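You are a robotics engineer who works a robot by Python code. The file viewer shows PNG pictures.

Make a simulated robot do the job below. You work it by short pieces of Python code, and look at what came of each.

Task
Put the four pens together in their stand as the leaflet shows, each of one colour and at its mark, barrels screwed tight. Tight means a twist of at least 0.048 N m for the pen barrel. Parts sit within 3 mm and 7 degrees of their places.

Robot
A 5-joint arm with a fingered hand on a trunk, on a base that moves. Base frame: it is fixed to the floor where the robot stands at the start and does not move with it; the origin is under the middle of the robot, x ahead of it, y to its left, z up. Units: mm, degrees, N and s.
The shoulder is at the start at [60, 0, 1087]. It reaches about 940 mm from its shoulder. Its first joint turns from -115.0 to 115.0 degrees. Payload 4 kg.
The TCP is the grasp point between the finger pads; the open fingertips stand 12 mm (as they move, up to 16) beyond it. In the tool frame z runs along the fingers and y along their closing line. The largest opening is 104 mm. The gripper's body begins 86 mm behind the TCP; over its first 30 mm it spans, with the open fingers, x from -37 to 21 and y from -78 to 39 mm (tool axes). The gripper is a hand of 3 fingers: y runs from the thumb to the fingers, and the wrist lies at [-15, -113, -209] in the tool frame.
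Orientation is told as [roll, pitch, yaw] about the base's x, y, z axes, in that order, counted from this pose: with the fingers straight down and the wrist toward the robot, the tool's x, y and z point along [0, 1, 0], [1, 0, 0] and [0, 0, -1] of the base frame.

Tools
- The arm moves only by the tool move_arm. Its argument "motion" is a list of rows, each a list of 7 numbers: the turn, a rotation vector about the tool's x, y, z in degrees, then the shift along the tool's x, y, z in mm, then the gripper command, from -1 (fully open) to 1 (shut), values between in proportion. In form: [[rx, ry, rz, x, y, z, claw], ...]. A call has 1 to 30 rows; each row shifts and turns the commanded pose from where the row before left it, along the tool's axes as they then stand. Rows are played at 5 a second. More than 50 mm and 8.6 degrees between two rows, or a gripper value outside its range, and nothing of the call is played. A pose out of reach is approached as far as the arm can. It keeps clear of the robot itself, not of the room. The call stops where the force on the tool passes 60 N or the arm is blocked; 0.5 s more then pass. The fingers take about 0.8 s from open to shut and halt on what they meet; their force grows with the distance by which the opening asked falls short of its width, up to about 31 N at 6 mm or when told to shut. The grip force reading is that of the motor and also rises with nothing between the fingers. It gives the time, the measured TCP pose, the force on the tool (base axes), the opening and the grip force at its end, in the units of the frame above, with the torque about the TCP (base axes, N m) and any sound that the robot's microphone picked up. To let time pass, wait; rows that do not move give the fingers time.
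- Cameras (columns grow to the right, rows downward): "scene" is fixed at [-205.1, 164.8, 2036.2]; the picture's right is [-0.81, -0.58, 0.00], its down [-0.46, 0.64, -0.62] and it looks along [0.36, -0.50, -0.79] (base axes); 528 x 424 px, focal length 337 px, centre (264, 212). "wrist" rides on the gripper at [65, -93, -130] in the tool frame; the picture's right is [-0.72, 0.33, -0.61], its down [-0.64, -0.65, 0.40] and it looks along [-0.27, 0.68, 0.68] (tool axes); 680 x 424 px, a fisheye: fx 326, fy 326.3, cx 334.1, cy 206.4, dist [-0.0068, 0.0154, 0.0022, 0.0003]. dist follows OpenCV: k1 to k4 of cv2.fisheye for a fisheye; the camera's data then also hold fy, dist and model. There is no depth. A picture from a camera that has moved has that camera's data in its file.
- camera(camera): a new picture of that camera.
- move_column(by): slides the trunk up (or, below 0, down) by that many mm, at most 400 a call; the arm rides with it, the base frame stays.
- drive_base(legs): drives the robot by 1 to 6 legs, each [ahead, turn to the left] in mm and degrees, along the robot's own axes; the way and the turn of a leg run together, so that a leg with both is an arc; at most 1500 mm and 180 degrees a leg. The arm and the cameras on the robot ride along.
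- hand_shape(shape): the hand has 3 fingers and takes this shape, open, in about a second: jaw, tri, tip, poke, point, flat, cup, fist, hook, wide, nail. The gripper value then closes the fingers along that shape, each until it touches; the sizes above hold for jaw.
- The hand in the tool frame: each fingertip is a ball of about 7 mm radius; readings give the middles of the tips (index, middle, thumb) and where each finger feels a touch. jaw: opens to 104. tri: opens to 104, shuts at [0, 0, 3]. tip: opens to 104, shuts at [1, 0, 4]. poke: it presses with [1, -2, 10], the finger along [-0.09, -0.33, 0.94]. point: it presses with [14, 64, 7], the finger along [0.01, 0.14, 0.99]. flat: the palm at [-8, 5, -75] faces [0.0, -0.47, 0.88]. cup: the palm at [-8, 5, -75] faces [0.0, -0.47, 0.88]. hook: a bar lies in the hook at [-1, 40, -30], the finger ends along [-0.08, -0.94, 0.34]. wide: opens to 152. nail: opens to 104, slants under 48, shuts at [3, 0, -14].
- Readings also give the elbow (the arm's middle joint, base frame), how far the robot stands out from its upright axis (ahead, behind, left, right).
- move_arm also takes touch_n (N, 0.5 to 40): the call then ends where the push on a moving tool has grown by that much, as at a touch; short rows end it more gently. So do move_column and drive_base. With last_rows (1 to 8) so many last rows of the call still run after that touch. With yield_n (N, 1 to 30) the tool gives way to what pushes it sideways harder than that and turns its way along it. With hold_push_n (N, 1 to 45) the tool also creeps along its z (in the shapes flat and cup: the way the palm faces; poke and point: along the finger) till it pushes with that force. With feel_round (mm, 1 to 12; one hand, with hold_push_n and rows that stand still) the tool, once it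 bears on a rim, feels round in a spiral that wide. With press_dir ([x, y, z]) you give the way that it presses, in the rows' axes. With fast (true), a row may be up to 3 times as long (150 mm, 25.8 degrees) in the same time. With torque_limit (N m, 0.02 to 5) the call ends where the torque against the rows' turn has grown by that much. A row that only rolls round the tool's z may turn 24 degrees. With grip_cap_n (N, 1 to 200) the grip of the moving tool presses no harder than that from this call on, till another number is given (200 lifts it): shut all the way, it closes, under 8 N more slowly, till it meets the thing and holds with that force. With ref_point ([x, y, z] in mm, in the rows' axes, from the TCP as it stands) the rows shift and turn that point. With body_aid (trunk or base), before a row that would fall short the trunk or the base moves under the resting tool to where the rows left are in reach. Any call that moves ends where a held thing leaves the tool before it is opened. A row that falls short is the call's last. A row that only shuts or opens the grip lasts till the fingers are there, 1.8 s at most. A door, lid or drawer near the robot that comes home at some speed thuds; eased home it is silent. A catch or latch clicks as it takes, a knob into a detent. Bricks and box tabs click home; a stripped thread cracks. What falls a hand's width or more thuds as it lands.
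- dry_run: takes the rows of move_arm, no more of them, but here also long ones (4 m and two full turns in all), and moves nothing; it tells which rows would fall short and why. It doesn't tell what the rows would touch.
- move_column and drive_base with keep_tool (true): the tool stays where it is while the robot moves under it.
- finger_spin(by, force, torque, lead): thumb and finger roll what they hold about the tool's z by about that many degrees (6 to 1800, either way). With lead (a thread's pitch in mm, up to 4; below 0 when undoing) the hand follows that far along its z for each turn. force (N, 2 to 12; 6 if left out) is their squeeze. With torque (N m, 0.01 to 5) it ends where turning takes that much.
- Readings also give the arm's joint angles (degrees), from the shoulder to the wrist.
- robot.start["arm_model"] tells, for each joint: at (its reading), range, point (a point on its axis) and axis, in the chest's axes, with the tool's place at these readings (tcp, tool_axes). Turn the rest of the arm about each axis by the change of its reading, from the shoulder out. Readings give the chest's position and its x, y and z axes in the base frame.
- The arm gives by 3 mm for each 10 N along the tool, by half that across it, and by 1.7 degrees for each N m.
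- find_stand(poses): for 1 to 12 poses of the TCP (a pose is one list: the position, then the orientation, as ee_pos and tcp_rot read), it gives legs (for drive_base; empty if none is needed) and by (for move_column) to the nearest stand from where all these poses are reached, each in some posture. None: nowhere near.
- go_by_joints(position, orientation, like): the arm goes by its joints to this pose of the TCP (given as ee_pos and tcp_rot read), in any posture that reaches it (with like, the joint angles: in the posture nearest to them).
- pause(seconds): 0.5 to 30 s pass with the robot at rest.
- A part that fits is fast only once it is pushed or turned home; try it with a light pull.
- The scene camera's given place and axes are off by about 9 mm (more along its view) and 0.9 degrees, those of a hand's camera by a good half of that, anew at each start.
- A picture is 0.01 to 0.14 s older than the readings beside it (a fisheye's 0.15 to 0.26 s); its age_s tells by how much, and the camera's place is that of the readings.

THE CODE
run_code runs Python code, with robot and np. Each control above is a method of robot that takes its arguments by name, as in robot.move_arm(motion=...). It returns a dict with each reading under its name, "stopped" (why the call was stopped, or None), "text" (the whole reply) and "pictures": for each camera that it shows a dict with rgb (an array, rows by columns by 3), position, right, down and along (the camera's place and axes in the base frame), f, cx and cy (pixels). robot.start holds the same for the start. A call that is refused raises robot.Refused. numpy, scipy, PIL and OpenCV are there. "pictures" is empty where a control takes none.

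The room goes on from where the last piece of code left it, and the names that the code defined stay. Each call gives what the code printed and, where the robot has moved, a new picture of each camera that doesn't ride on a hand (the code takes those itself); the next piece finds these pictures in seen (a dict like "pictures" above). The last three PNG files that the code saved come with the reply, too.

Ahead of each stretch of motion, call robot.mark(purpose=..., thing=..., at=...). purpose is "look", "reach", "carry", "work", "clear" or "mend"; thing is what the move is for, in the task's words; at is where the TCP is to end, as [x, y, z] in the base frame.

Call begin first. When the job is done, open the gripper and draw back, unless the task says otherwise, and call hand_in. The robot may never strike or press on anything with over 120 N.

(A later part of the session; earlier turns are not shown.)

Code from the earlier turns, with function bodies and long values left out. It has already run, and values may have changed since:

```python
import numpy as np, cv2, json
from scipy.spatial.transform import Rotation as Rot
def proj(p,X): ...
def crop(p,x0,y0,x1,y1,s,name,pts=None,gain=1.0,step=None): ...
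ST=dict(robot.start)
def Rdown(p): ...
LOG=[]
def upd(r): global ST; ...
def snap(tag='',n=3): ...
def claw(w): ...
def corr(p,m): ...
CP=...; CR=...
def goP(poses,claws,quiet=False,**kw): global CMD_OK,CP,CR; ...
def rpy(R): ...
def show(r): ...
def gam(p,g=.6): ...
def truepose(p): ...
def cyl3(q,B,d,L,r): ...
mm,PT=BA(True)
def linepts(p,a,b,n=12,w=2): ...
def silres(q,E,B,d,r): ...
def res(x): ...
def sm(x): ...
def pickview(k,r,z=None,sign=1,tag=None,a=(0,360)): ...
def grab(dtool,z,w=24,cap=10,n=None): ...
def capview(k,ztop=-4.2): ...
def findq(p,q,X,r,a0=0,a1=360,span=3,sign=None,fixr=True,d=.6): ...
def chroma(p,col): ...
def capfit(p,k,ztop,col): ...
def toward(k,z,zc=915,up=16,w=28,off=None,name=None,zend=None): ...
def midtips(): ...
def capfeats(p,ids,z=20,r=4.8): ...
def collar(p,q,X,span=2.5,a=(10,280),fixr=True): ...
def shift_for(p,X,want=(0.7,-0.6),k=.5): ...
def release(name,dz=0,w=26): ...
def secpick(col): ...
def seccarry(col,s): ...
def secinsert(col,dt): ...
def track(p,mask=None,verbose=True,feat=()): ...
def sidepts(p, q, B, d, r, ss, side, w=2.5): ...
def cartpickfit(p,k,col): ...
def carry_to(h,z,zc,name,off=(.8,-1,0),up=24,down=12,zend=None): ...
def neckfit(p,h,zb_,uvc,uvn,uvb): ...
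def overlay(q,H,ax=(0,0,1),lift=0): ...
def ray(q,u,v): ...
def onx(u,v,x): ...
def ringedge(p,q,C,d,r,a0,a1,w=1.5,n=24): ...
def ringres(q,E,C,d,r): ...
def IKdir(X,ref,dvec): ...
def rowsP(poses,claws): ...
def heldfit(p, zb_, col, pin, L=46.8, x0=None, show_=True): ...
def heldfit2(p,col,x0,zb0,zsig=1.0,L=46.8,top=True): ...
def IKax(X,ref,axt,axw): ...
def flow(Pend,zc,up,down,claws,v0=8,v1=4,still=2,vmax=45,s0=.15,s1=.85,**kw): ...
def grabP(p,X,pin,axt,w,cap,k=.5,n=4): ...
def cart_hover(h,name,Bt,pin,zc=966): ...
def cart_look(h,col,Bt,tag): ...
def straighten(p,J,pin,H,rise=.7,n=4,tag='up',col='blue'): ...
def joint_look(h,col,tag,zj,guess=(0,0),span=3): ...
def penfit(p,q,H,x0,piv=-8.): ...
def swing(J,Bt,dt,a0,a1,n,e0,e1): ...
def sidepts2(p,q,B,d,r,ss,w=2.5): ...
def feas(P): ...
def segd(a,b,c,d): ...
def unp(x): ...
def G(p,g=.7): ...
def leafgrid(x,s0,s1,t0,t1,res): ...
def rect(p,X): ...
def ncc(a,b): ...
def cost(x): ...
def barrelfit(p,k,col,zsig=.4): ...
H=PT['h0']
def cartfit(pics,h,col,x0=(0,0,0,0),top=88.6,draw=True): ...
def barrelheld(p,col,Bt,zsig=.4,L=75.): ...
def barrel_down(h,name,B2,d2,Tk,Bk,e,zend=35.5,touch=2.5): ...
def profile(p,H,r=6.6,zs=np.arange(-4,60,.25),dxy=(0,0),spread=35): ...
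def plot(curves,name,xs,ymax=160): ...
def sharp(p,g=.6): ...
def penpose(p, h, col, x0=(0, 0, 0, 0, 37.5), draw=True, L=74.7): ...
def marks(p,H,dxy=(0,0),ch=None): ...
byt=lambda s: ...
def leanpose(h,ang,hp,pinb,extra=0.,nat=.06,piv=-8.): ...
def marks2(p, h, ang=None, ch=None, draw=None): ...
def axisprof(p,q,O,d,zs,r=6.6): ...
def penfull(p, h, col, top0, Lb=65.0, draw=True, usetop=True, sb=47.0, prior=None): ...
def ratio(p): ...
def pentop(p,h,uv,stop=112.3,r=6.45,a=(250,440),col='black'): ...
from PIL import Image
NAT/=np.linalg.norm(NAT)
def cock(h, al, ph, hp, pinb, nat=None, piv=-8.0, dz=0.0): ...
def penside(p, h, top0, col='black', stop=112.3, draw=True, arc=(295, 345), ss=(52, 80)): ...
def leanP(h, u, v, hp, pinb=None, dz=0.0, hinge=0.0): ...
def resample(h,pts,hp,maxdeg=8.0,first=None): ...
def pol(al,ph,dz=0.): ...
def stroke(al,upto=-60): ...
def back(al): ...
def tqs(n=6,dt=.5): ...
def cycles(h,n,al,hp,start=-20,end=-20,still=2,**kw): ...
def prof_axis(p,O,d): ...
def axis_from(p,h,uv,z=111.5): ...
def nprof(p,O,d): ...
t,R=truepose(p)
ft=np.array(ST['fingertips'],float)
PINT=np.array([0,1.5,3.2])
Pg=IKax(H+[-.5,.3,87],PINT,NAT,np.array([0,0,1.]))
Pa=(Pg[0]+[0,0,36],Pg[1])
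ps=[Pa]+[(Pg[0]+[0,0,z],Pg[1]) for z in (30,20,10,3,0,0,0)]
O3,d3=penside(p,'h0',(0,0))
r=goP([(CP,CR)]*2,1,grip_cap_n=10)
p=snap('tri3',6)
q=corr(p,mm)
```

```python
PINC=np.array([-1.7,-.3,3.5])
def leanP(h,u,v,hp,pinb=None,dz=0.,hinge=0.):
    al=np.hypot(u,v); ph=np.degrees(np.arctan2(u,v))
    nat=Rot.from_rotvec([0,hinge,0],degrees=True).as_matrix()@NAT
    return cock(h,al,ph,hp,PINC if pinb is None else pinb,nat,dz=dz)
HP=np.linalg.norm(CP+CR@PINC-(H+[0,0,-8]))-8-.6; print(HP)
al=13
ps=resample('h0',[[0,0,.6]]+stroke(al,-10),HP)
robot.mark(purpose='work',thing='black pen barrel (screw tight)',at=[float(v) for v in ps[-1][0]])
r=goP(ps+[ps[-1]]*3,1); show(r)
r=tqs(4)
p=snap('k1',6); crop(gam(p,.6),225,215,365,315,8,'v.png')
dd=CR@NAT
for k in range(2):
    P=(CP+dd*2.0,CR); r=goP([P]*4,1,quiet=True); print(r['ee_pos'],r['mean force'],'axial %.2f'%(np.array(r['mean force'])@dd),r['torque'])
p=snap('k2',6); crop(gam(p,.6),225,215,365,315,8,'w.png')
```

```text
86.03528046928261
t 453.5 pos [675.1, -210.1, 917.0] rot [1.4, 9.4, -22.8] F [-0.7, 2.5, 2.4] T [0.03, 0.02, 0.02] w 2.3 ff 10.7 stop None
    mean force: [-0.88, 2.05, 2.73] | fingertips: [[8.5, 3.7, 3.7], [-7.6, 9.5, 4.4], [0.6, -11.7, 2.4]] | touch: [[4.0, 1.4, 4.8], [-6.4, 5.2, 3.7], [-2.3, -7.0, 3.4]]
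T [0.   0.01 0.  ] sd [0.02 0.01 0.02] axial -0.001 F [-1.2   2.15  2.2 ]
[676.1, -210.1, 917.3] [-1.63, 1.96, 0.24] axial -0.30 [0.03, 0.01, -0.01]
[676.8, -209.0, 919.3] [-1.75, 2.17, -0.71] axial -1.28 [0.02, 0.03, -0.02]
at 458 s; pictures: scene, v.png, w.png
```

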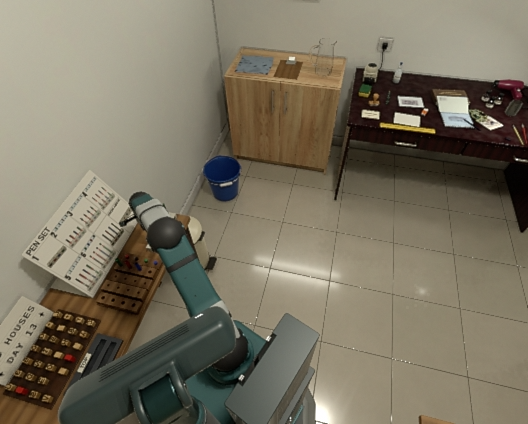

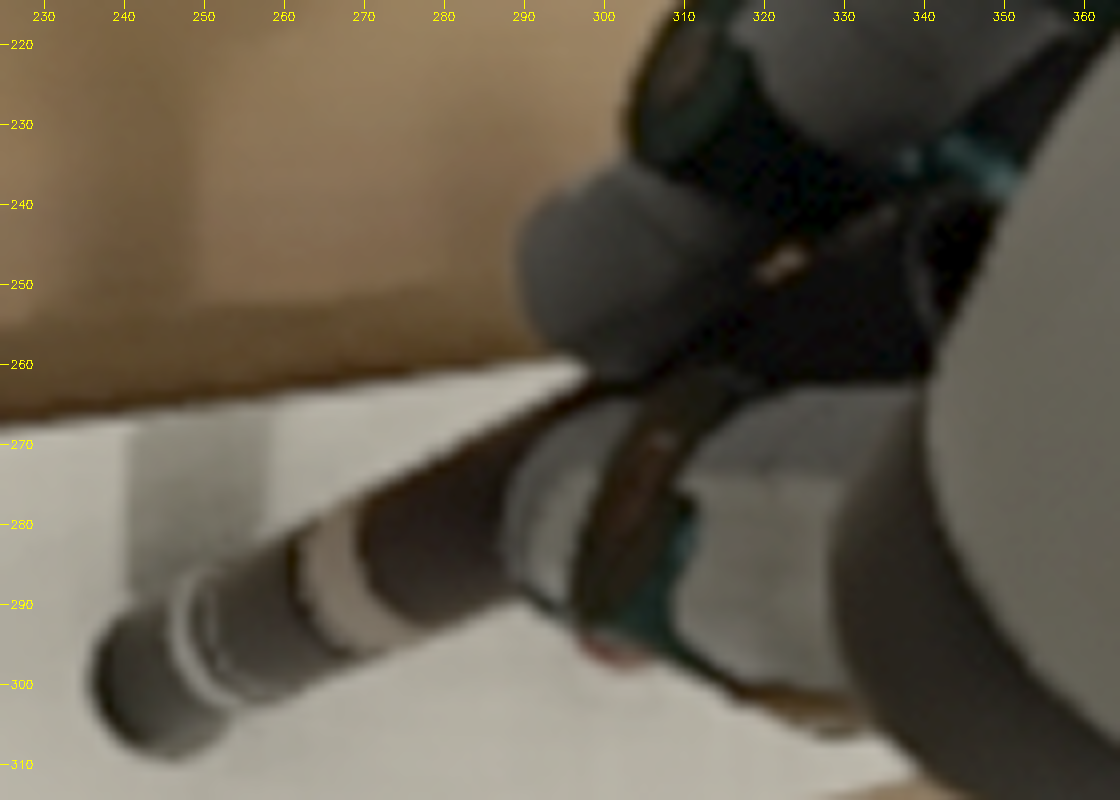

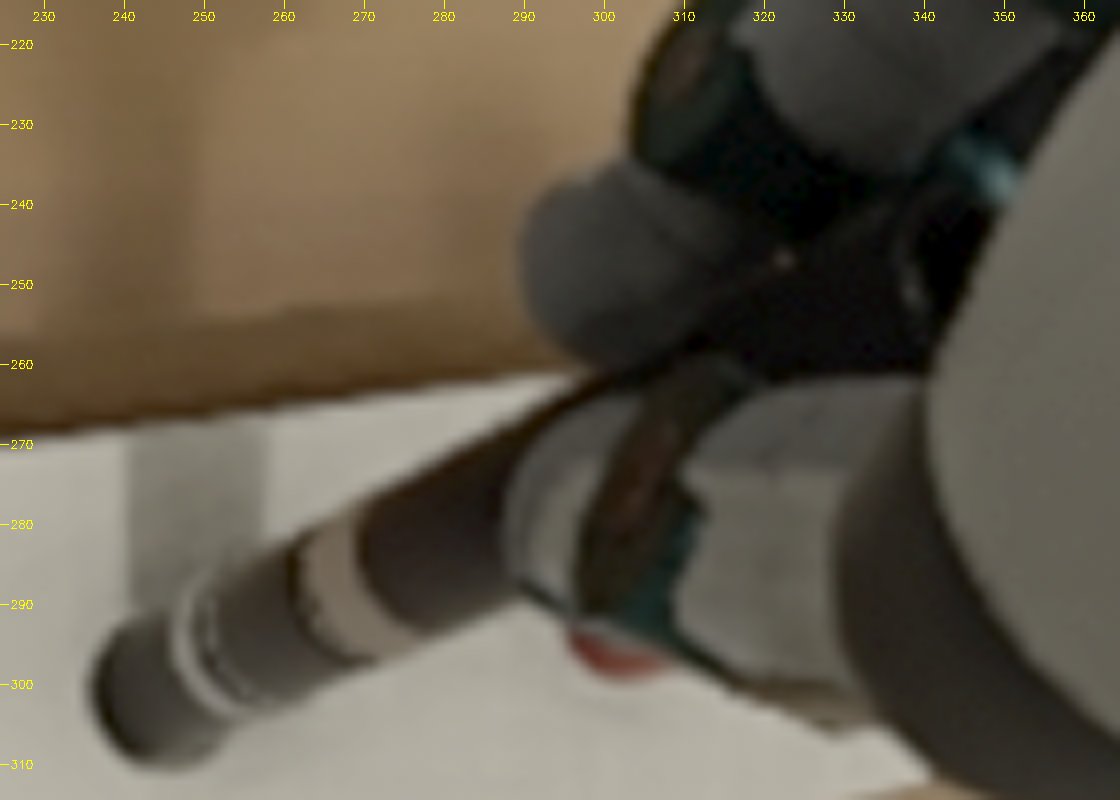

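```python
for tg in ('tri2','tri3','k1','k2'):
    pp=byt(tg); marks2(pp,'h0'); 
def marks3(p,h,pin,col='black'):
    H=PT[h]; t,R=truepose(p); O=H+[0,0,-8]; d=t+R@pin-O; d/=np.linalg.norm(d); O=O+8*d; q=corr(p,mm); zs=np.arange(-4,60,.25); a=axisprof(p,q,O,d,zs)
    vv=a.mean(1) if col=='black' else a[:,{'red':[1,2],'blue':[0,1],'green':[0,2]}[col]].mean(1); p['prof']=(zs,vv); ratio(p)
for tg in ('tri3','k1','k2'): marks3(byt(tg),'h0',PINC)
P=leanP('h0',*pol(13,-10)[:2],HP); goP([P],1,quiet=True)
r=cycles('h0',8,13.5,HP,start=-10,end=-10)
p=snap('k3',6); marks3(p,'h0',PINC); crop(gam(p,.6),225,215,365,315,8,'v.png')
```

```text
tri3 cap 13.69 shoulder 34.01 dark 34.96 bandlow 38.34 bandtop 46.01 | top-dark (scaled) 11.12
k1 cap 14.63 shoulder 34.69 dark 35.79 bandlow 38.07 bandtop 46.75 | top-dark (scaled) 11.09
k2 cap 15.58 shoulder 35.95 dark 36.87 bandlow 40.68 bandtop 48.32 | top-dark (scaled) 11.51
94 rows
t 464.9 pos [664.9, -187.9, 917.5] rot [-7.4, -0.1, -8.2] F [-1.7, -1.1, 0.5] T [0.0, -0.02, -0.01] w 1.9 ff 10.2 stop None
t 471.4 pos [659.3, -218.5, 917.0] rot [9.9, 3.7, -36.2] F [-1.5, 2.2, 3.2] T [0.0, 0.0, 0.04] w 1.9 ff 9.9 stop None
t 477.8 pos [676.8, -194.8, 914.2] rot [-5.2, 9.0, -9.5] F [-4.5, -2.0, 2.5] T [-0.04, 0.0, 0.0] w 3.6 ff 9.6 stop None
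t 478.7 pos [676.4, -209.0, 915.8] rot [1.5, 10.1, -22.7] F [-1.0, 1.9, 2.4] T [-0.02, 0.02, 0.01] w 3.7 ff 10.3 stop None
    mean force: [-2.11, 1.85, 2.42] | fingertips: [[9.8, 3.6, 4.5], [-9.5, 7.7, 2.3], [-0.2, -9.8, 1.5]] | touch: [[4.0, 3.5, 3.8], [-5.5, 4.6, 3.7], [-0.3, -5.2, 2.0]]
k3 cap 15.28 shoulder 34.59 dark 35.45 bandlow 38.22 bandtop 46.91 | top-dark (scaled) 12.16
at 479 s; pictures: scene, v.png
```

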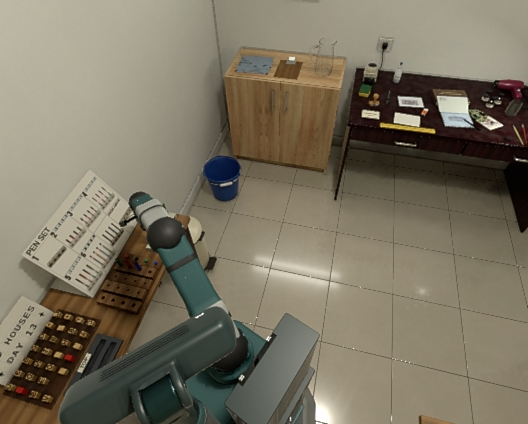

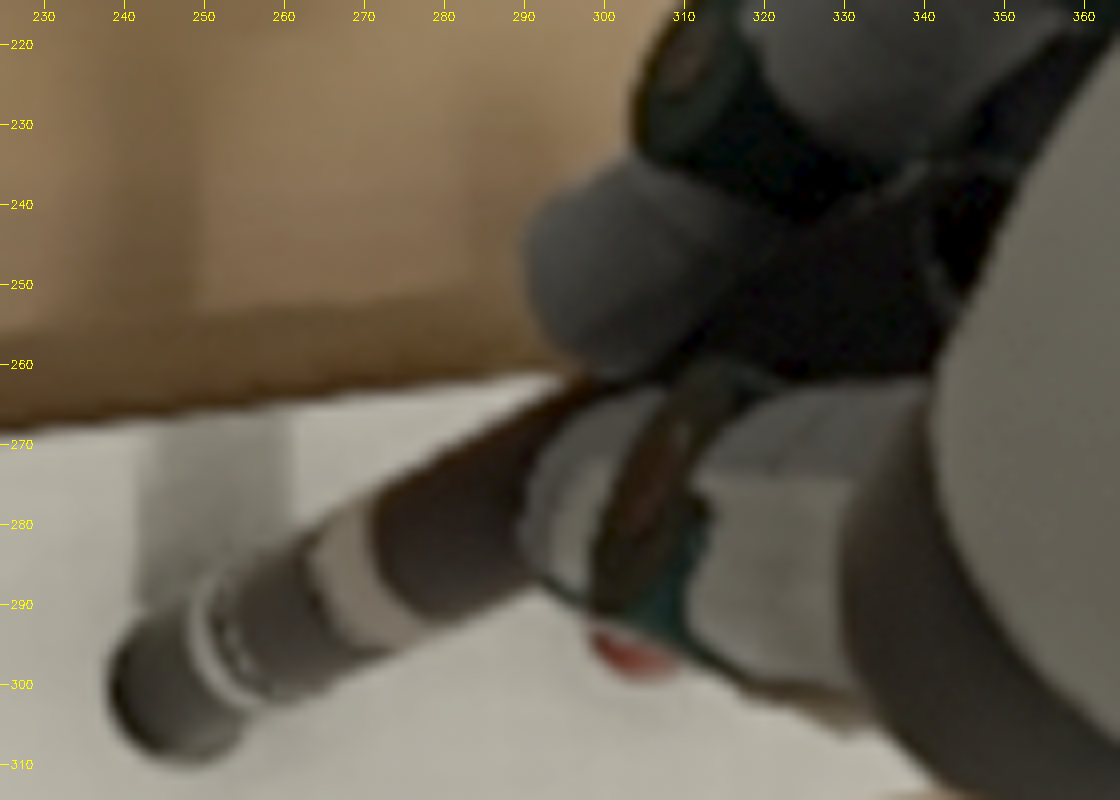

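```python
ims=[]
for tg in ('k1','k2','k3'):
    pp=byt(tg); ims.append(np.array(Image.fromarray(gam(pp,.55)).crop((232,262,292,318)).resize((480,448),Image.BICUBIC)))
Image.fromarray(np.hstack(ims)).save('w.png')
cur=[]
for tg,c in (('k1',(255,0,0)),('k2',(0,160,0)),('k3',(0,0,255))):
    zs,vv=byt(tg)['prof']; cur.append((vv,c))
plot(cur,'v.png',zs,ymax=140)
```

```text
at 479 s; pictures: w.png, v.png
```

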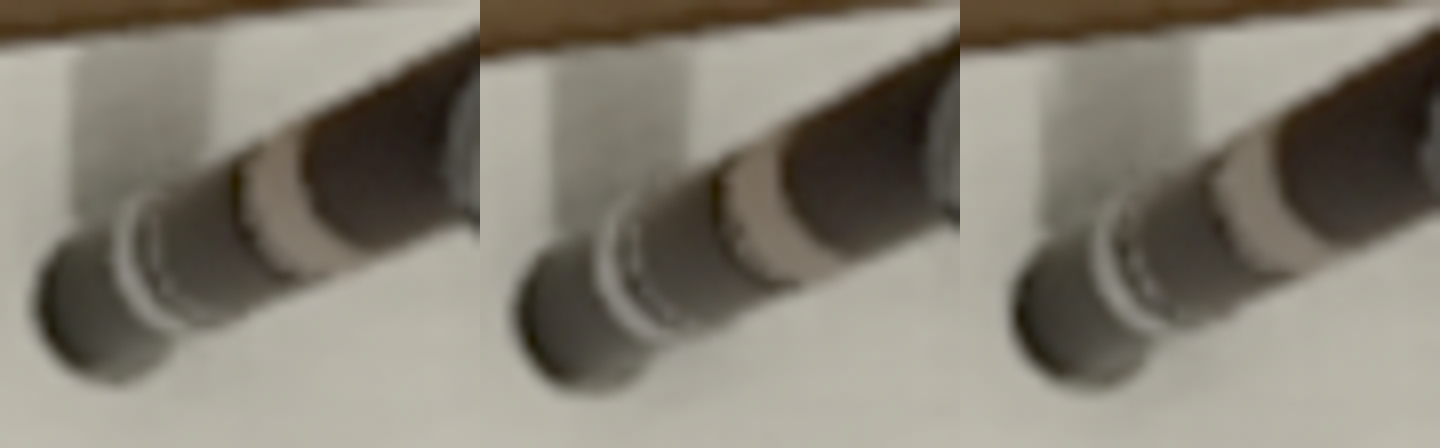

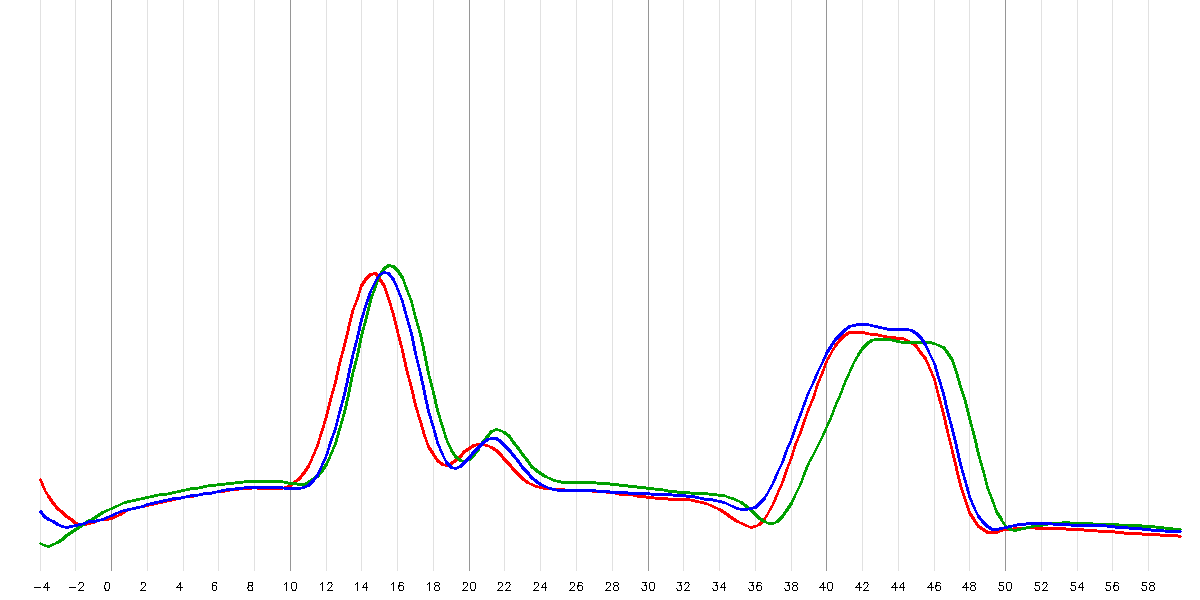

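```python
def cycles(h,n,al,hp,start=-20,end=-20,still=2,**kw):
    path=[pol(al,f) for f in np.arange(start,-61,-10)]
    for i in range(n): path+=back(al)+stroke(al,-60 if i<n-1 else end)
    ps=resample(h,path,hp); ps=ps+[ps[-1]]*still; print(len(ps),'rows'); k=int(np.ceil(len(ps)/np.ceil(len(ps)/30)))
    for i in range(0,len(ps),k):
        r=goP(ps[i:i+k],1,quiet=True,**kw); ft=np.array(r['fingertips'],float); print('  ',r['contact_force'],r['torque'],r['finger_force'],ft[:,:2].ravel(),r.get('heard'))
        if r['stopped'] or r.get('heard') or np.linalg.norm(ft[0]-ft[1])>22.5 or ft[2,1]>-7 or r['finger_force']<6: break
    show(r); return r
r=cycles('h0',8,13.5,HP,start=-10,end=-10)
p=snap('k4',6); marks3(p,'h0',PINC); crop(gam(p,.6),225,215,365,315,8,'v.png')
ims=[]
for tg in ('k1','k3','k4'):
    pp=byt(tg); ims.append(np.array(Image.fromarray(gam(pp,.55)).crop((232,262,292,318)).resize((480,448),Image.BICUBIC)))
Image.fromarray(np.hstack(ims)).save('w.png')
```

```text
94 rows
   [-0.7, 3.2, 2.2] [0.04, -0.04, 0.01] 10.2 [ 9.8  4.4 -9.5  7.7 -0.2 -9.8] None
   [-0.1, 3.8, 2.5] [0.03, -0.02, 0.0] 9.9 [ 9.8  4.7 -9.5  7.7  0.6 -8.3] None
   [-0.3, 2.9, 1.6] [0.02, -0.01, 0.04] 10.1 [ 9.9  4.  -9.2  8.  -0.1 -8.8] None
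   [-0.3, 1.5, 0.5] [-0.03, -0.02, -0.01] 10.2 [ 8.9  3.5 -9.2  8.   0.7 -9.8] None
    mean force: [-0.79, 0.9, 2.53] | fingertips: [[8.9, 3.5, 3.9], [-9.2, 8.0, 3.3], [0.7, -9.8, 1.5]] | touch: [[4.8, 3.8, 3.5], [-5.0, 5.6, 5.0], [-0.1, -5.2, 2.5]]
k4 cap 17.57 shoulder 35.11 dark 35.87 bandlow 40.52 bandtop 47.62 | top-dark (scaled) 13.74
at 499 s; pictures: scene, v.png, w.png
```

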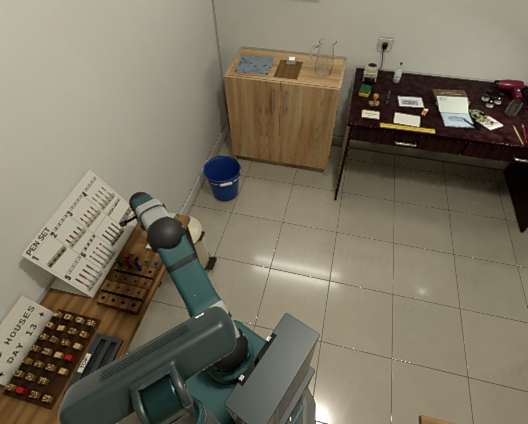

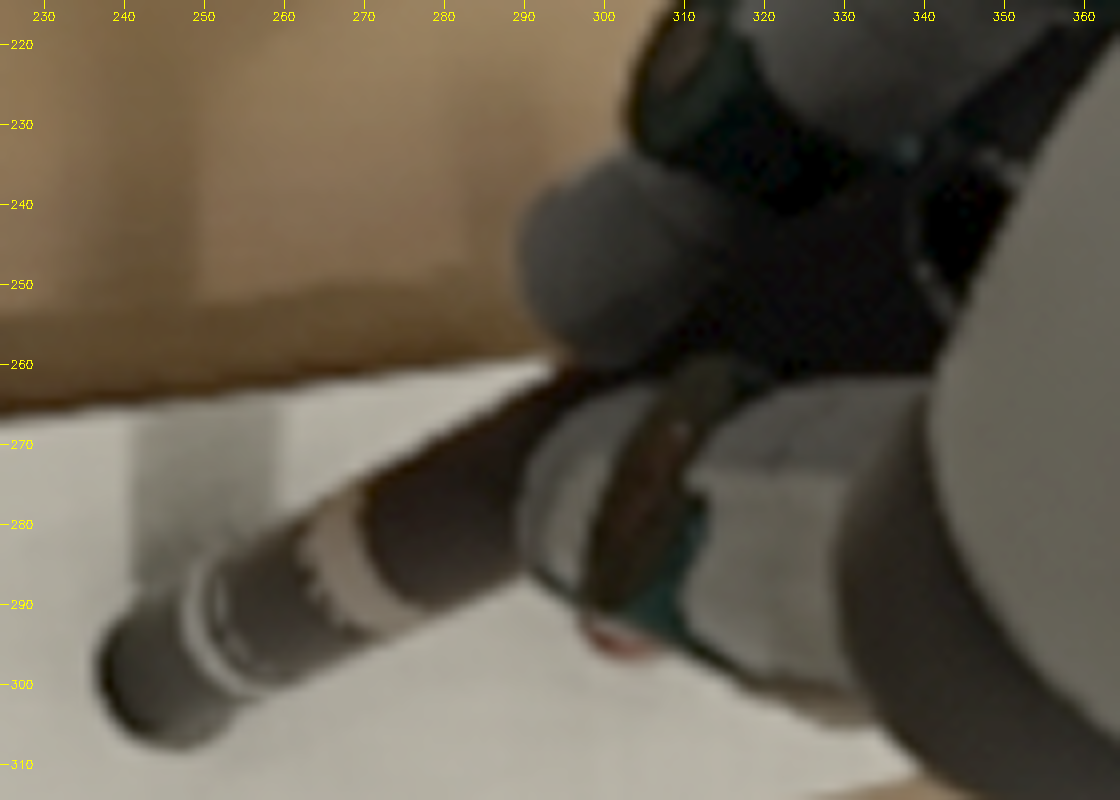

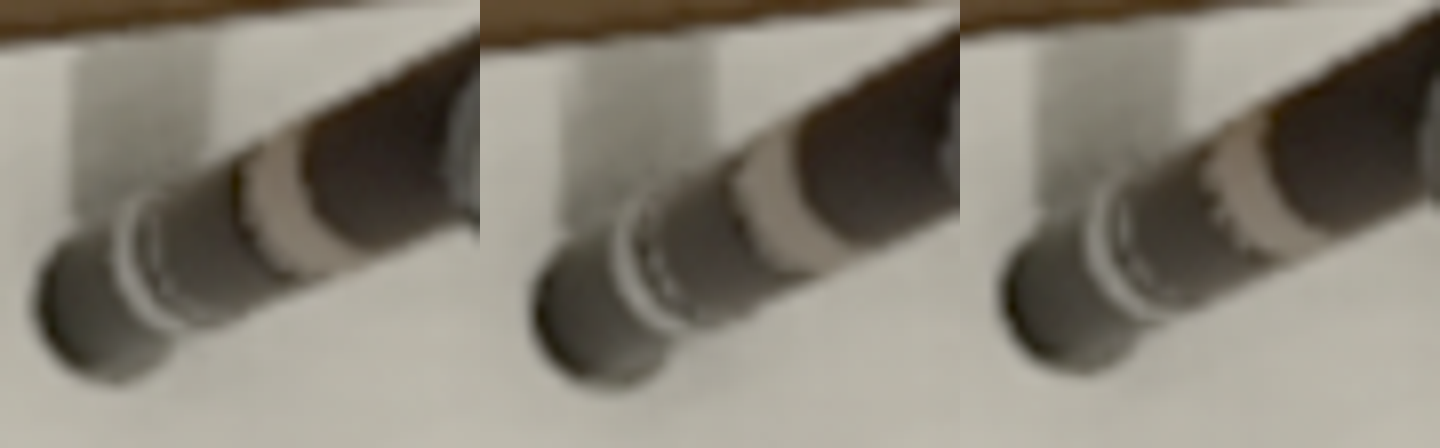

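```python
HP-=2.5
al=15
path=[pol(13.5,-10),pol(10,-10),pol(6,-5,1.),[4,3,1.],[7,3,1.],pol(al-2,62),pol(al,55)]
ps=resample('h0',path,HP); r=goP(ps+[ps[-1]]*2,1); show(r)
ps=resample('h0',[pol(al,f) for f in np.arange(55,-56,-10)],HP); print(len(ps))
r=goP(ps,1,torque_limit=0.03); show(r)
r=tqs(4)
p=snap('k5',6); marks3(p,'h0',PINC); crop(gam(p,.6),225,215,365,315,8,'v.png')
```

```text
t 500.5 pos [674.4, -186.4, 912.4] rot [-9.4, 8.3, -2.0] F [-6.6, -1.7, 4.0] T [-0.03, -0.01, -0.06] w 3.5 ff 10.0 stop None
    mean force: [-5.32, -2.44, 4.29] | fingertips: [[8.5, 2.3, 4.0], [-9.8, 5.6, 2.9], [1.9, -12.1, 2.5]] | touch: [[5.0, 1.5, 4.4], [-5.4, 4.2, 5.7], [0.5, -6.5, 3.1]]
6
t 502.5 pos [662.4, -218.9, 913.2] rot [8.9, 8.6, -37.0] F [-2.9, 11.2, 3.2] T [0.07, -0.03, 0.01] w 2.5 ff 9.8 stop None
    fingertips: [[9.0, 5.3, 5.6], [-9.4, 4.4, 1.8], [1.5, -14.5, 2.9]] | touch: [[6.0, 2.9, 4.2], [-3.7, 1.7, 1.6], [2.5, -9.5, 2.9]]
T [0.04 0.01 0.03] sd [0.01 0.02 0.02] axial 0.025 F [-3.8  11.6   4.03]
Traceback (most recent call last):
  File "code240", line 8, in <module>
    p=snap('k5',6); marks3(p,'h0',PINC); crop(gam(p,.6),225,215,365,315,8,'v.png')
                    ~~~~~~^^^^^^^^^^^^^
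  File "code237", line 5, in marks3
    vv=a.mean(1) if col=='black' else a[:,{'red':[1,2],'blue':[0,1],'green':[0,2]}[col]].mean(1); p['prof']=(zs,vv); ratio(p)
                                                                                                                     ~~~~~^^^
  File "code200", line 5, in ratio
    cb=pk(vv,9,20); bt=pk(-g,38,56); dk=pk(-vv,cb+15,bt-6); bb=pk(g,dk,bt-3); sh=pk(-g,dk-5,dk)
                                        ~~^^^^^^^^^^^^^^^^
  File "code200", line 4, in pk
    k=np.where((zs>=z0)&(zs<=z1))[0]; i=k[np.argmax(f[k])]; return zs[i]+.25*.5*(f[i-1]-f[i+1])/(f[i-1]-2*f[i]+f[i+1])
                                          ~~~~~~~~~^^^^^^
ValueError: attempt to get argmax of an empty sequence
at 505 s; pictures: scene
```

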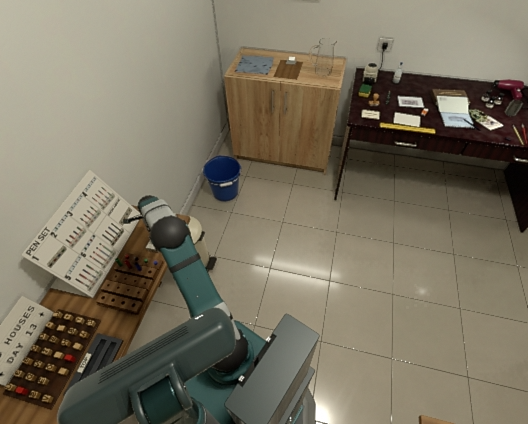

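```python
crop(gam(p,.6),215,205,375,325,7,'v.png'); print(ST['joint angles'],CP,rpy(CR)); print([l.get('heard') for l in LOG[-3:]], r.get('heard'))
```

```text
[22.3, 40.4, 0.0, 87.6, 0.0, 22.6, 18.3] [ 664.62 -222.65  912.91] [  9.08   8.52 -37.29]
['snap', 'snap', 'snap'] None
at 505 s; pictures: v.png
```

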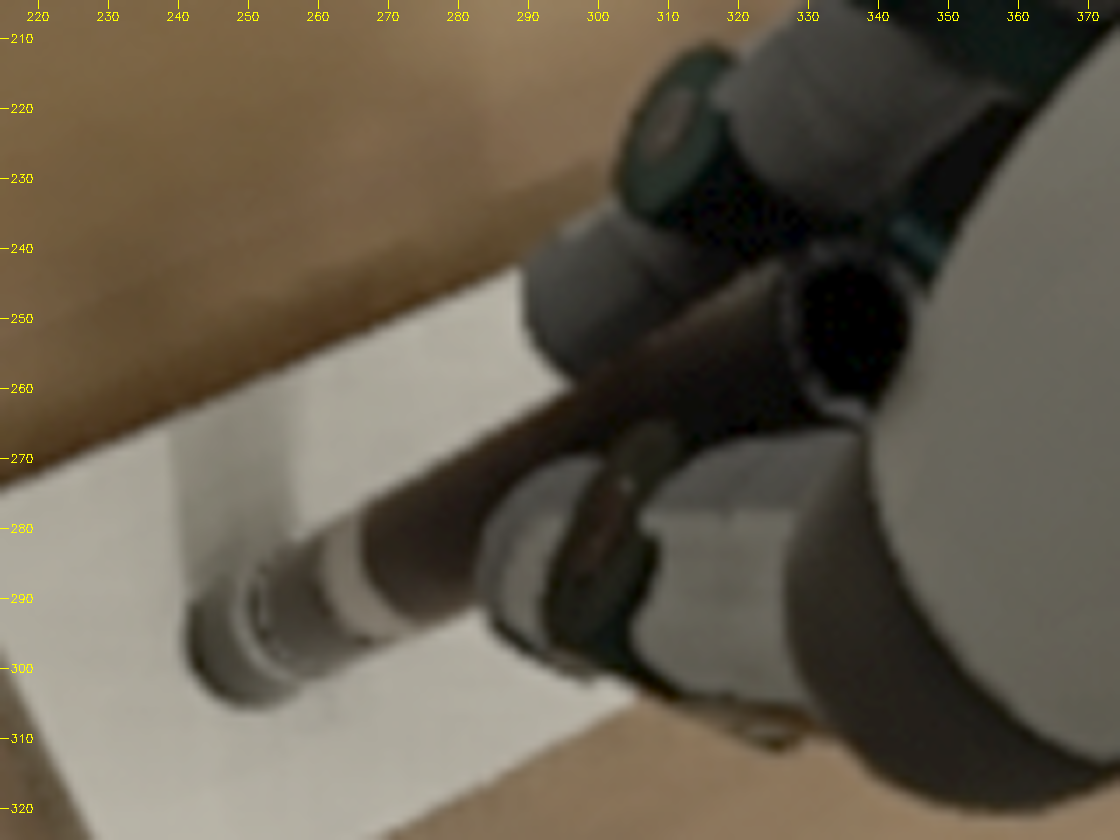

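```python
path=[pol(15,-55),[-11.5,4,0],[-9,1.5,0],[-5,.5,.3],[0,0,.6]]
ps=resample('h0',path,HP,maxdeg=6); r=goP(ps+[ps[-1]]*3,1); show(r)
p=snap('k6',6); crop(gam(p,.6),225,215,365,315,8,'v.png')
def edges(p,h,pin,col='black'):
    H=PT[h]; t,R=truepose(p); O=H+[0,0,-8]; d=t+R@pin-O; d/=np.linalg.norm(d); O=O+8*d; q=corr(p,mm); zs=np.arange(-4,60,.25); a=axisprof(p,q,O,d,zs)
    vv=a.mean(1) if col=='black' else a[:,{'red':[1,2],'blue':[0,1],'green':[0,2]}[col]].mean(1); p['prof']=(zs,vv); g=np.gradient(vv)
    def pk(f,z0,z1):
        k=np.where((zs>=z0)&(zs<=z1))[0]; i=k[np.argmax(f[k])]; return zs[i]+.25*.5*(f[i-1]-f[i+1])/(f[i-1]-2*f[i]+f[i+1])
    cb=pk(vv,9,20); bt=pk(-g,38,54); bl=pk(g,30,bt-3); print(p['tag'],'cap %.2f bandlow %.2f bandtop %.2f  top-cap %.2f width %.2f'%(cb,bl,bt,bt-cb,bt-bl)); return bt-cb
for tg in ('tri3','k1','k3','k4','k6'): edges(byt(tg),'h0',PINC)
```

```text
t 506.2 pos [658.3, -199.9, 915.8] rot [0.0, -3.5, -19.9] F [0.8, -0.2, -0.4] T [0.0, 0.0, 0.02] w 3.7 ff 10.1 stop None
    mean force: [-0.05, 0.2, -0.16] | fingertips: [[10.1, 5.7, 4.5], [-9.4, 3.7, 2.4], [2.1, -13.1, 2.4]] | touch: [[7.0, 2.4, 3.8], [-5.4, 1.0, 2.3], [2.8, -7.7, 2.9]]
tri3 cap 13.69 bandlow 38.34 bandtop 46.01  top-cap 32.32 width 7.66
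k1 cap 14.63 bandlow 38.07 bandtop 46.75  top-cap 32.13 width 8.68
k3 cap 15.28 bandlow 38.22 bandtop 46.91  top-cap 31.63 width 8.69
k4 cap 17.57 bandlow 40.52 bandtop 47.62  top-cap 30.06 width 7.10
k6 cap 12.36 bandlow 35.02 bandtop 41.47  top-cap 29.11 width 6.45
at 506 s; pictures: scene, v.png
```

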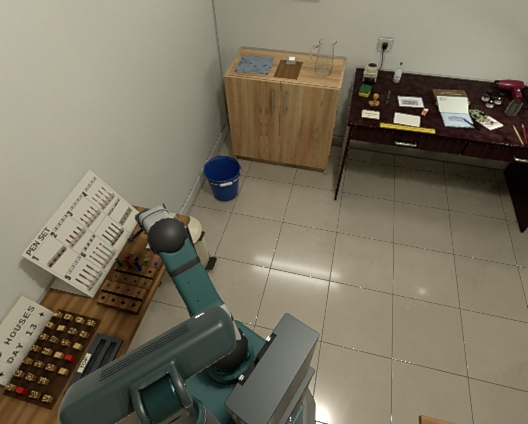

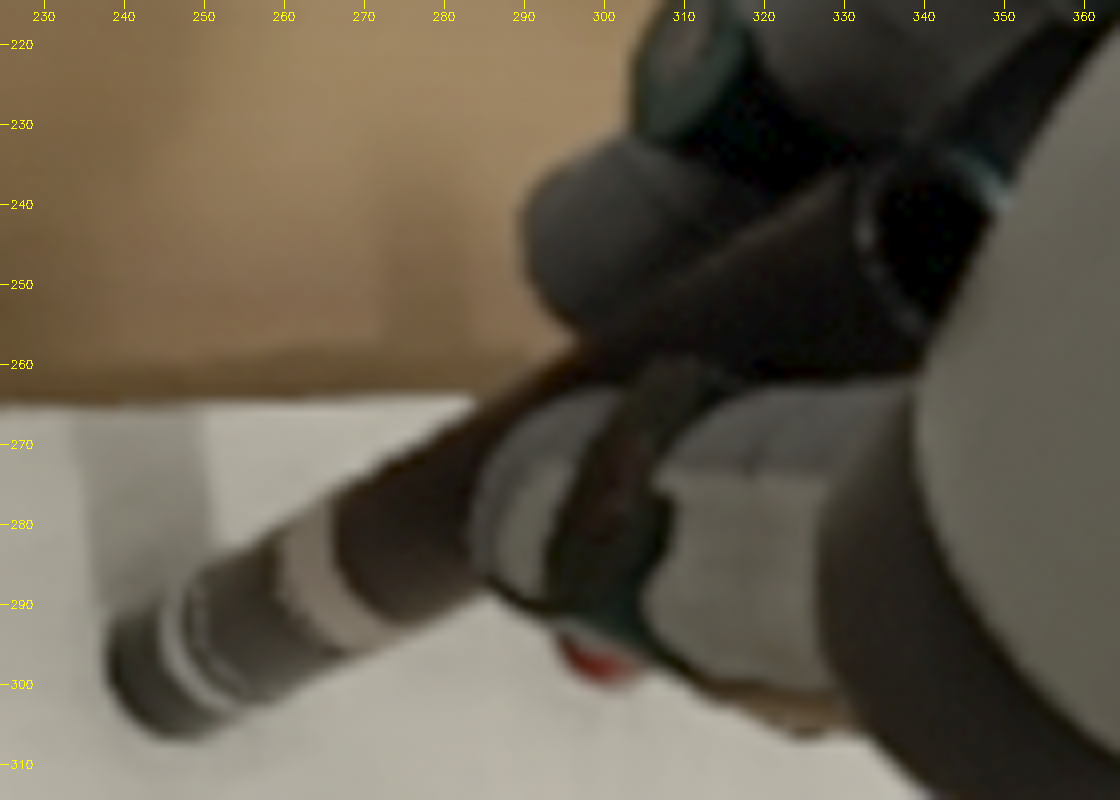

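```python
ims=[]
for tg,box in (('Dblack_over',(240,250,300,306)),('Dblack_down',(232,262,292,318)),('k6',(232,262,292,318))):
    pp=byt(tg); ims.append(np.array(Image.fromarray(gam(pp,.55)).crop(box).resize((480,448),Image.BICUBIC)))
Image.fromarray(np.hstack(ims)).save('w.png')
crop(gam(byt('Dblack_over'),.55),205,215,365,335,7,'v.png')
```

```text
at 506 s; pictures: w.png, v.png
```

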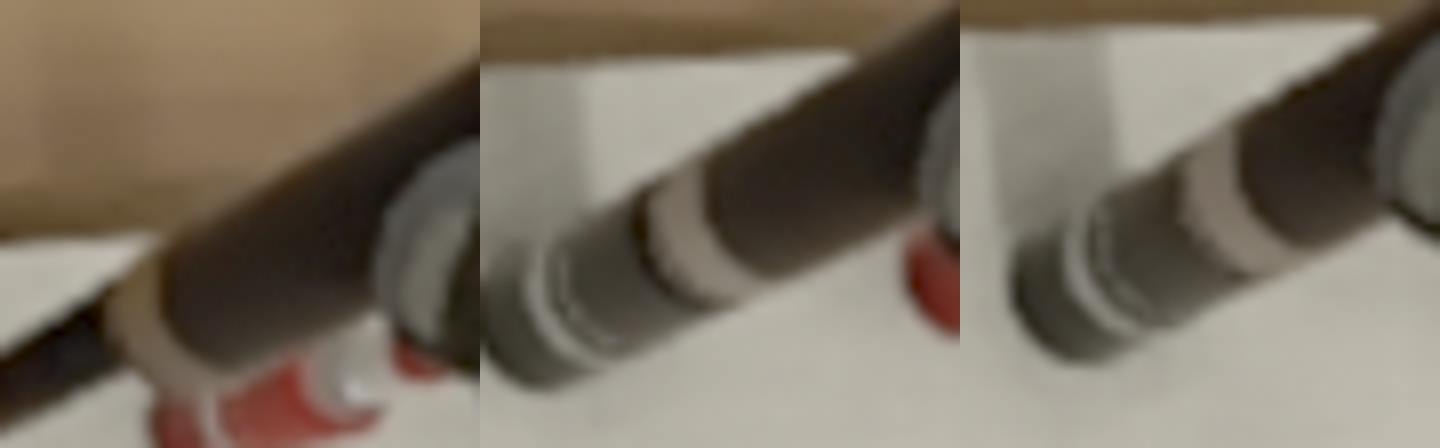

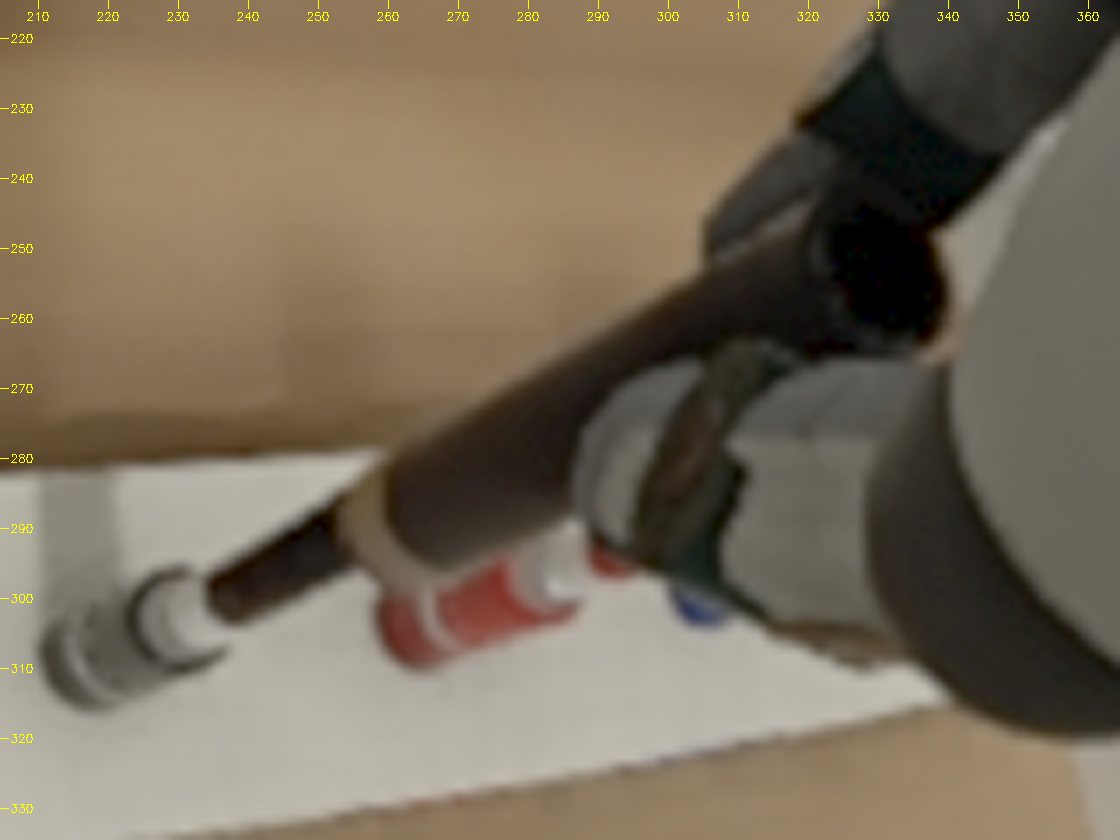

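```python
def circ(ft):
    a=np.array(ft,float)[:,:2]; A=2*(a[1:]-a[0]); b=(a[1:]**2).sum(1)-(a[0]**2).sum(); c=np.linalg.solve(A,b); return np.r_[c,3.5]
PINC=circ(ST['fingertips']); print(PINC)
HP=np.linalg.norm(CP+CR@PINC-(H+[0,0,-8]))-8-.6; print(HP)
def tqs(n=6,dt=.5):
    T=[];F=[]
    for i in range(n):
        r=upd(robot.pause(seconds=dt)); T.append(r['torque']); F.append(r['mean force'])
    T=np.array(T);F=np.array(F); d=CR@NAT; Tp=T-np.cross(CR@PINC/1000,F.mean(0))
    print('axial',(Tp@d).round(3),'mean %.3f'%(Tp.mean(0)@d),'T tool',(CR.T@Tp.mean(0)).round(3),'F tool',(CR.T@F.mean(0)).round(2)); return r
al=12
ps=resample('h0',[[0,0,.6],pol(al,-15)],HP,maxdeg=5); r=goP(ps+[ps[-1]]*1,1); show(r); r=tqs(5)
path=[pol(al,-15),pol(6,-15,.5),[3,3,.6],[6,2.5,.5],pol(al-1,65)]+[pol(al,f) for f in np.arange(55,-16,-10)]
ps=resample('h0',path,HP); r=goP(ps,1); show(r); r=tqs(6)
```

```text
[ 0.99 -1.52  3.5 ]
83.50928192123261
t 507.4 pos [672.1, -211.5, 913.4] rot [2.3, 8.5, -24.4] F [-0.8, 1.1, 2.6] T [-0.01, -0.06, 0.01] w 3.8 ff 10.3 stop None
    fingertips: [[10.0, 6.0, 3.8], [-9.4, 3.7, 2.4], [3.3, -12.8, 2.9]] | touch: [[6.5, 2.2, 4.2], [-5.0, 1.4, 2.2], [2.5, -8.0, 3.1]]
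axial [-0.02 -0.04  0.04  0.03 -0.02] mean -0.002 T tool [0. 0. 0.] F tool [ 1.48 -1.43 -2.41]
t 511.8 pos [672.8, -210.2, 913.7] rot [2.0, 8.6, -24.2] F [-0.7, 3.1, 2.5] T [0.02, -0.01, 0.03] w 2.2 ff 9.5 stop None
    fingertips: [[9.7, 3.5, 3.7], [-9.1, 4.7, 3.7], [-1.3, -13.7, 2.9]] | touch: [[4.5, 1.0, 3.6], [-4.9, 1.8, 2.9], [1.1, -8.4, 2.8]]
axial [ 0.02 -0.02 -0.01  0.01  0.    0.01] mean 0.002 T tool [ 0.01  0.01 -0.  ] F tool [ 1.61 -1.66 -2.11]
at 515 s; pictures: scene
```

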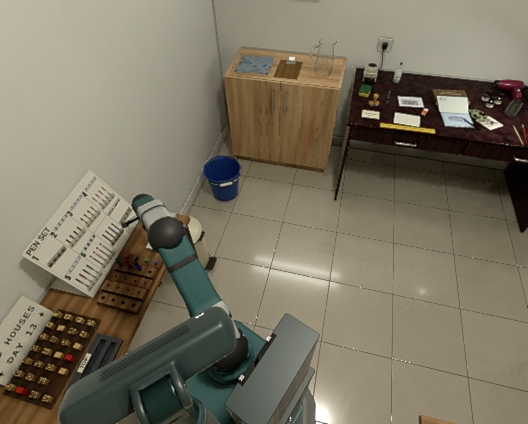

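```python
def ab(h,a,b,dz=0.):
    # lean along the stand's own axes: a to the back face's normal, b along the row to the left
    ey=Rdown(PT[h])[:,1]; f=np.radians(21.1)-np.arctan2(ey[1],ey[0])
    return [a*np.sin(f)+b*np.cos(f),a*np.cos(f)-b*np.sin(f),dz]
PINC=circ(ST['fingertips']); print(PINC); PINC=np.array([0.2,-1.6,3.5])
path=[pol(12,-15),pol(6,-15,.5),ab('h0',3,3,.6),ab('h0',5,7,.4),ab('h0',11,8)]
ps=resample('h0',path,HP); r=goP(ps+[ps[-1]]*2,1); show(r)
ps=resample('h0',[ab('h0',11,8),ab('h0',11,-8)],HP); print(len(ps))
r=goP(ps,1,torque_limit=0.025); show(r)
```

```text
[-0.32 -2.5   3.5 ]
t 516.4 pos [668.2, -183.2, 913.8] rot [-11.7, 3.8, -0.6] F [-1.1, -2.3, 2.6] T [0.0, -0.01, 0.05] w 1.5 ff 9.2 stop None
    mean force: [-1.38, -2.36, 3.6] | fingertips: [[9.7, 3.5, 3.7], [-9.6, 4.6, 2.7], [0.7, -14.9, 4.2]] | touch: [[6.1, 1.4, 3.7], [-4.8, 0.5, 5.3], [0.2, -8.1, 4.0]]
3
t 517.8 pos [676.8, -206.0, 912.9] rot [-0.9, 10.4, -18.0] F [-3.2, 0.4, 1.2] T [0.0, 0.05, 0.05] w 1.0 ff 9.7 stop None
    fingertips: [[9.1, 1.8, 3.7], [-8.2, 5.5, 1.7], [-0.3, -14.9, 4.6]] | touch: [[5.0, 0.7, 4.2], [-4.4, 1.4, 4.5], [0.7, -8.6, 4.2]]
at 518 s; pictures: scene
```

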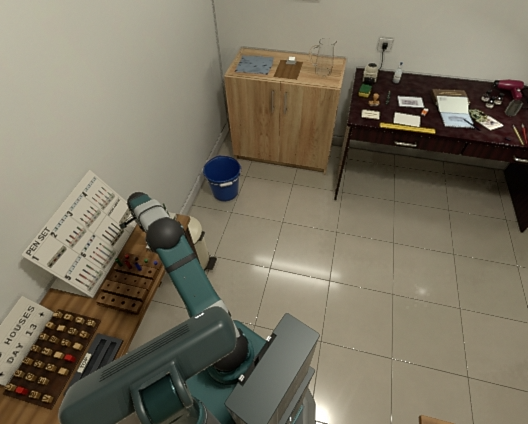

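```python
r=goP([(CP,CR)]*2,1,quiet=True); show(r)
p=snap('k7',8); pin=circ(ST['fingertips']); print(pin); edges(p,'h0',pin)
edges(byt('k6'),'h0',np.array([1,-1.5,3.5]))
ims=[]
for tg in ('k1','k4','k7'):
    pp=byt(tg); ims.append(np.array(Image.fromarray(gam(pp,.55)).crop((232,262,292,318)).resize((480,448),Image.BICUBIC)))
Image.fromarray(np.hstack(ims)).save('w.png')
crop(gam(p,.6),225,215,365,315,8,'v.png')
```

```text
mean force: [-2.2, 0.12, 1.99] | fingertips: [[9.1, 1.8, 3.7], [-8.8, 4.5, 2.5], [-0.1, -14.2, 2.6]] | touch: [[4.6, 1.2, 4.1], [-6.1, 1.0, 2.7], [1.6, -8.8, 3.9]]
[-0.8  -3.15  3.5 ]
k7 cap 14.58 bandlow 36.17 bandtop 44.20  top-cap 29.62 width 8.03
k6 cap 13.59 bandlow 36.54 bandtop 43.65  top-cap 30.06 width 7.11
at 519 s; pictures: scene, w.png, v.png
```

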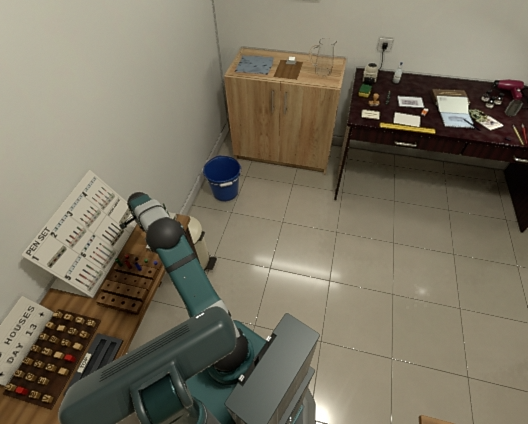

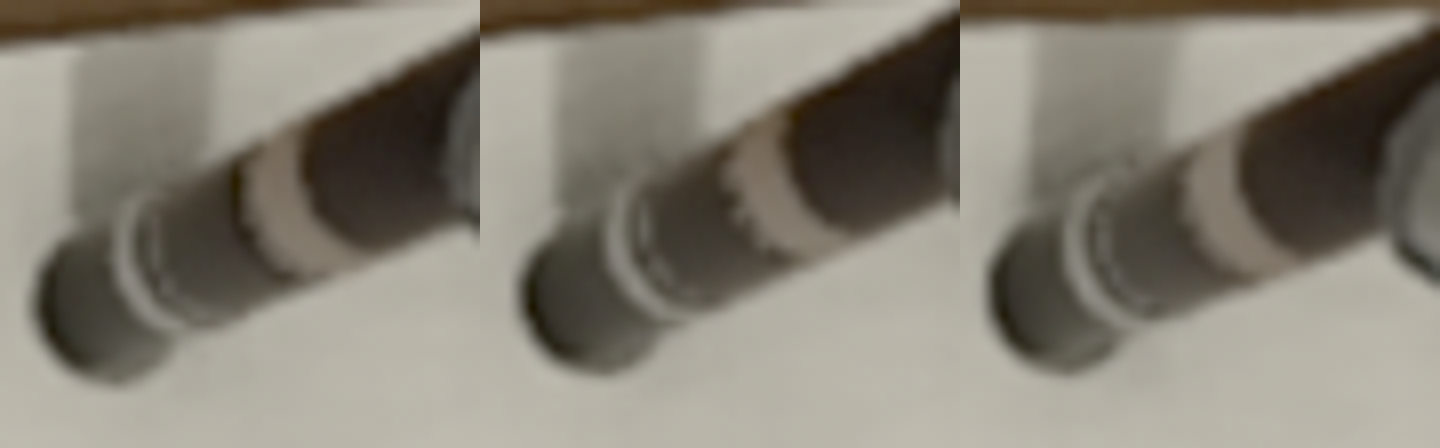

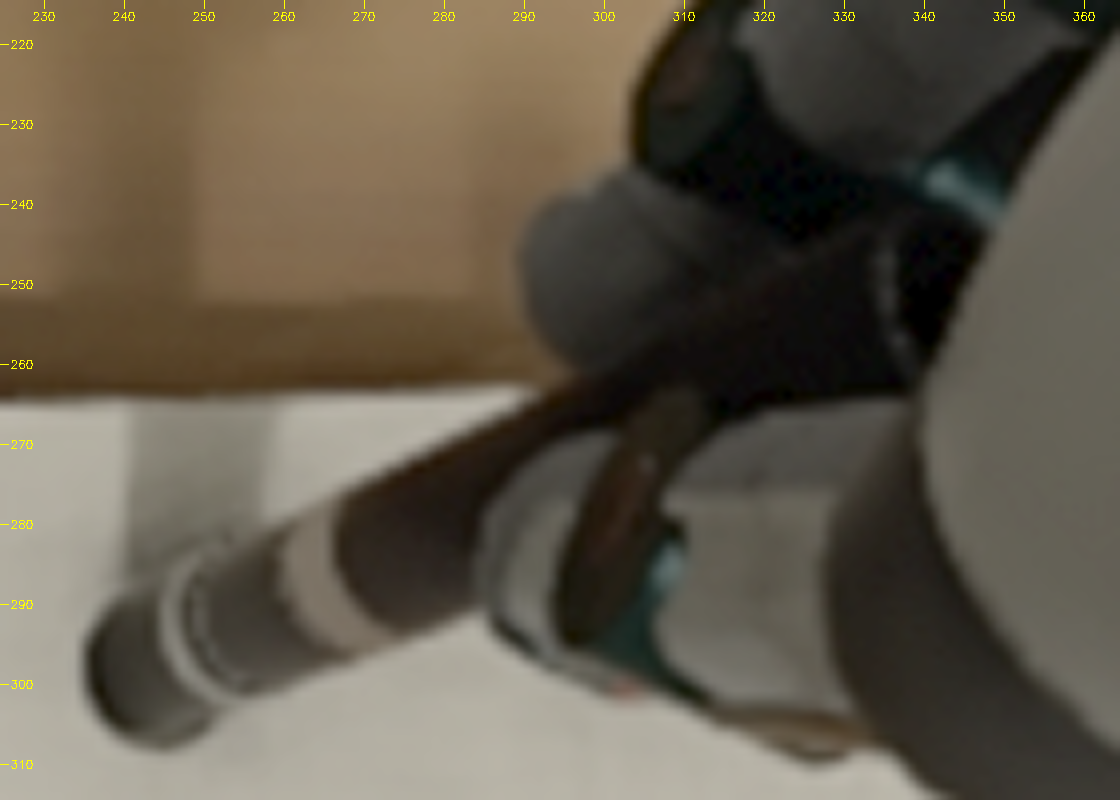

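```python
PINC=np.array([-.5,-2.5,3.5])
def oval(V,w=7.2):
    return [[w,0,.5],[w+.4,.35*V,.2],[w,.62*V,0],[.45*w,.9*V,0],[-1,V,0],[-.7*w,.8*V,0],[-w-.4,.5*V,0],[-w,0,.4],[0,-.5,.6]]
def ovals(h,n,V,hp,first,last=None,still=2,**kw):
    o=oval(V); path=list(first)
    for i in range(n): path+=o if (i<n-1 or last is None) else o[:last]
    ps=resample(h,path,hp); ps=ps+[ps[-1]]*still; print(len(ps),'rows'); k=int(np.ceil(len(ps)/np.ceil(len(ps)/30)))
    for i in range(0,len(ps),k):
        r=goP(ps[i:i+k],1,quiet=True,**kw); ft=np.array(r['fingertips'],float); print('  ',r['contact_force'],r['torque'],r['finger_force'],ft[:,:2].ravel(),r.get('heard'))
        if r['stopped'] or r.get('heard') or np.linalg.norm(ft[0]-ft[1])>22.5 or ft[2,1]>-7 or r['finger_force']<6: break
    show(r); return r
r=ovals('h0',6,15,HP,[ab('h0',11,-8)]+oval(15)[5:],last=5,grip_cap_n=13,torque_limit=0.03)
p=snap('k8',8); pin=circ(ST['fingertips']); print(pin); edges(p,'h0',pin); crop(gam(p,.6),225,215,365,315,8,'v.png')
```

```text
56 rows
   [-0.7, 3.1, 1.7] [-0.01, 0.04, 0.06] 12.6 [  9.4   3.5  -8.8   4.5   2.4 -14.4] None
   [-3.0, -2.4, 1.5] [0.01, 0.01, -0.02] 13.0 [  7.2   3.7  -8.9   3.    3.7 -13.6] None
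    fingertips: [[7.2, 3.7, 3.9], [-8.9, 3.0, 1.9], [3.7, -13.6, 3.6]] | touch: [[5.1, 1.5, 4.4], [-5.1, 0.2, 6.4], [1.6, -9.2, 4.0]] | stopped in row 9: the torque grew by the amount asked; the commanded pose is now the measured one
[-0.54 -3.74  3.5 ]
k8 cap 13.73 bandlow 36.18 bandtop 44.48  top-cap 30.75 width 8.30
at 527 s; pictures: scene, v.png
```

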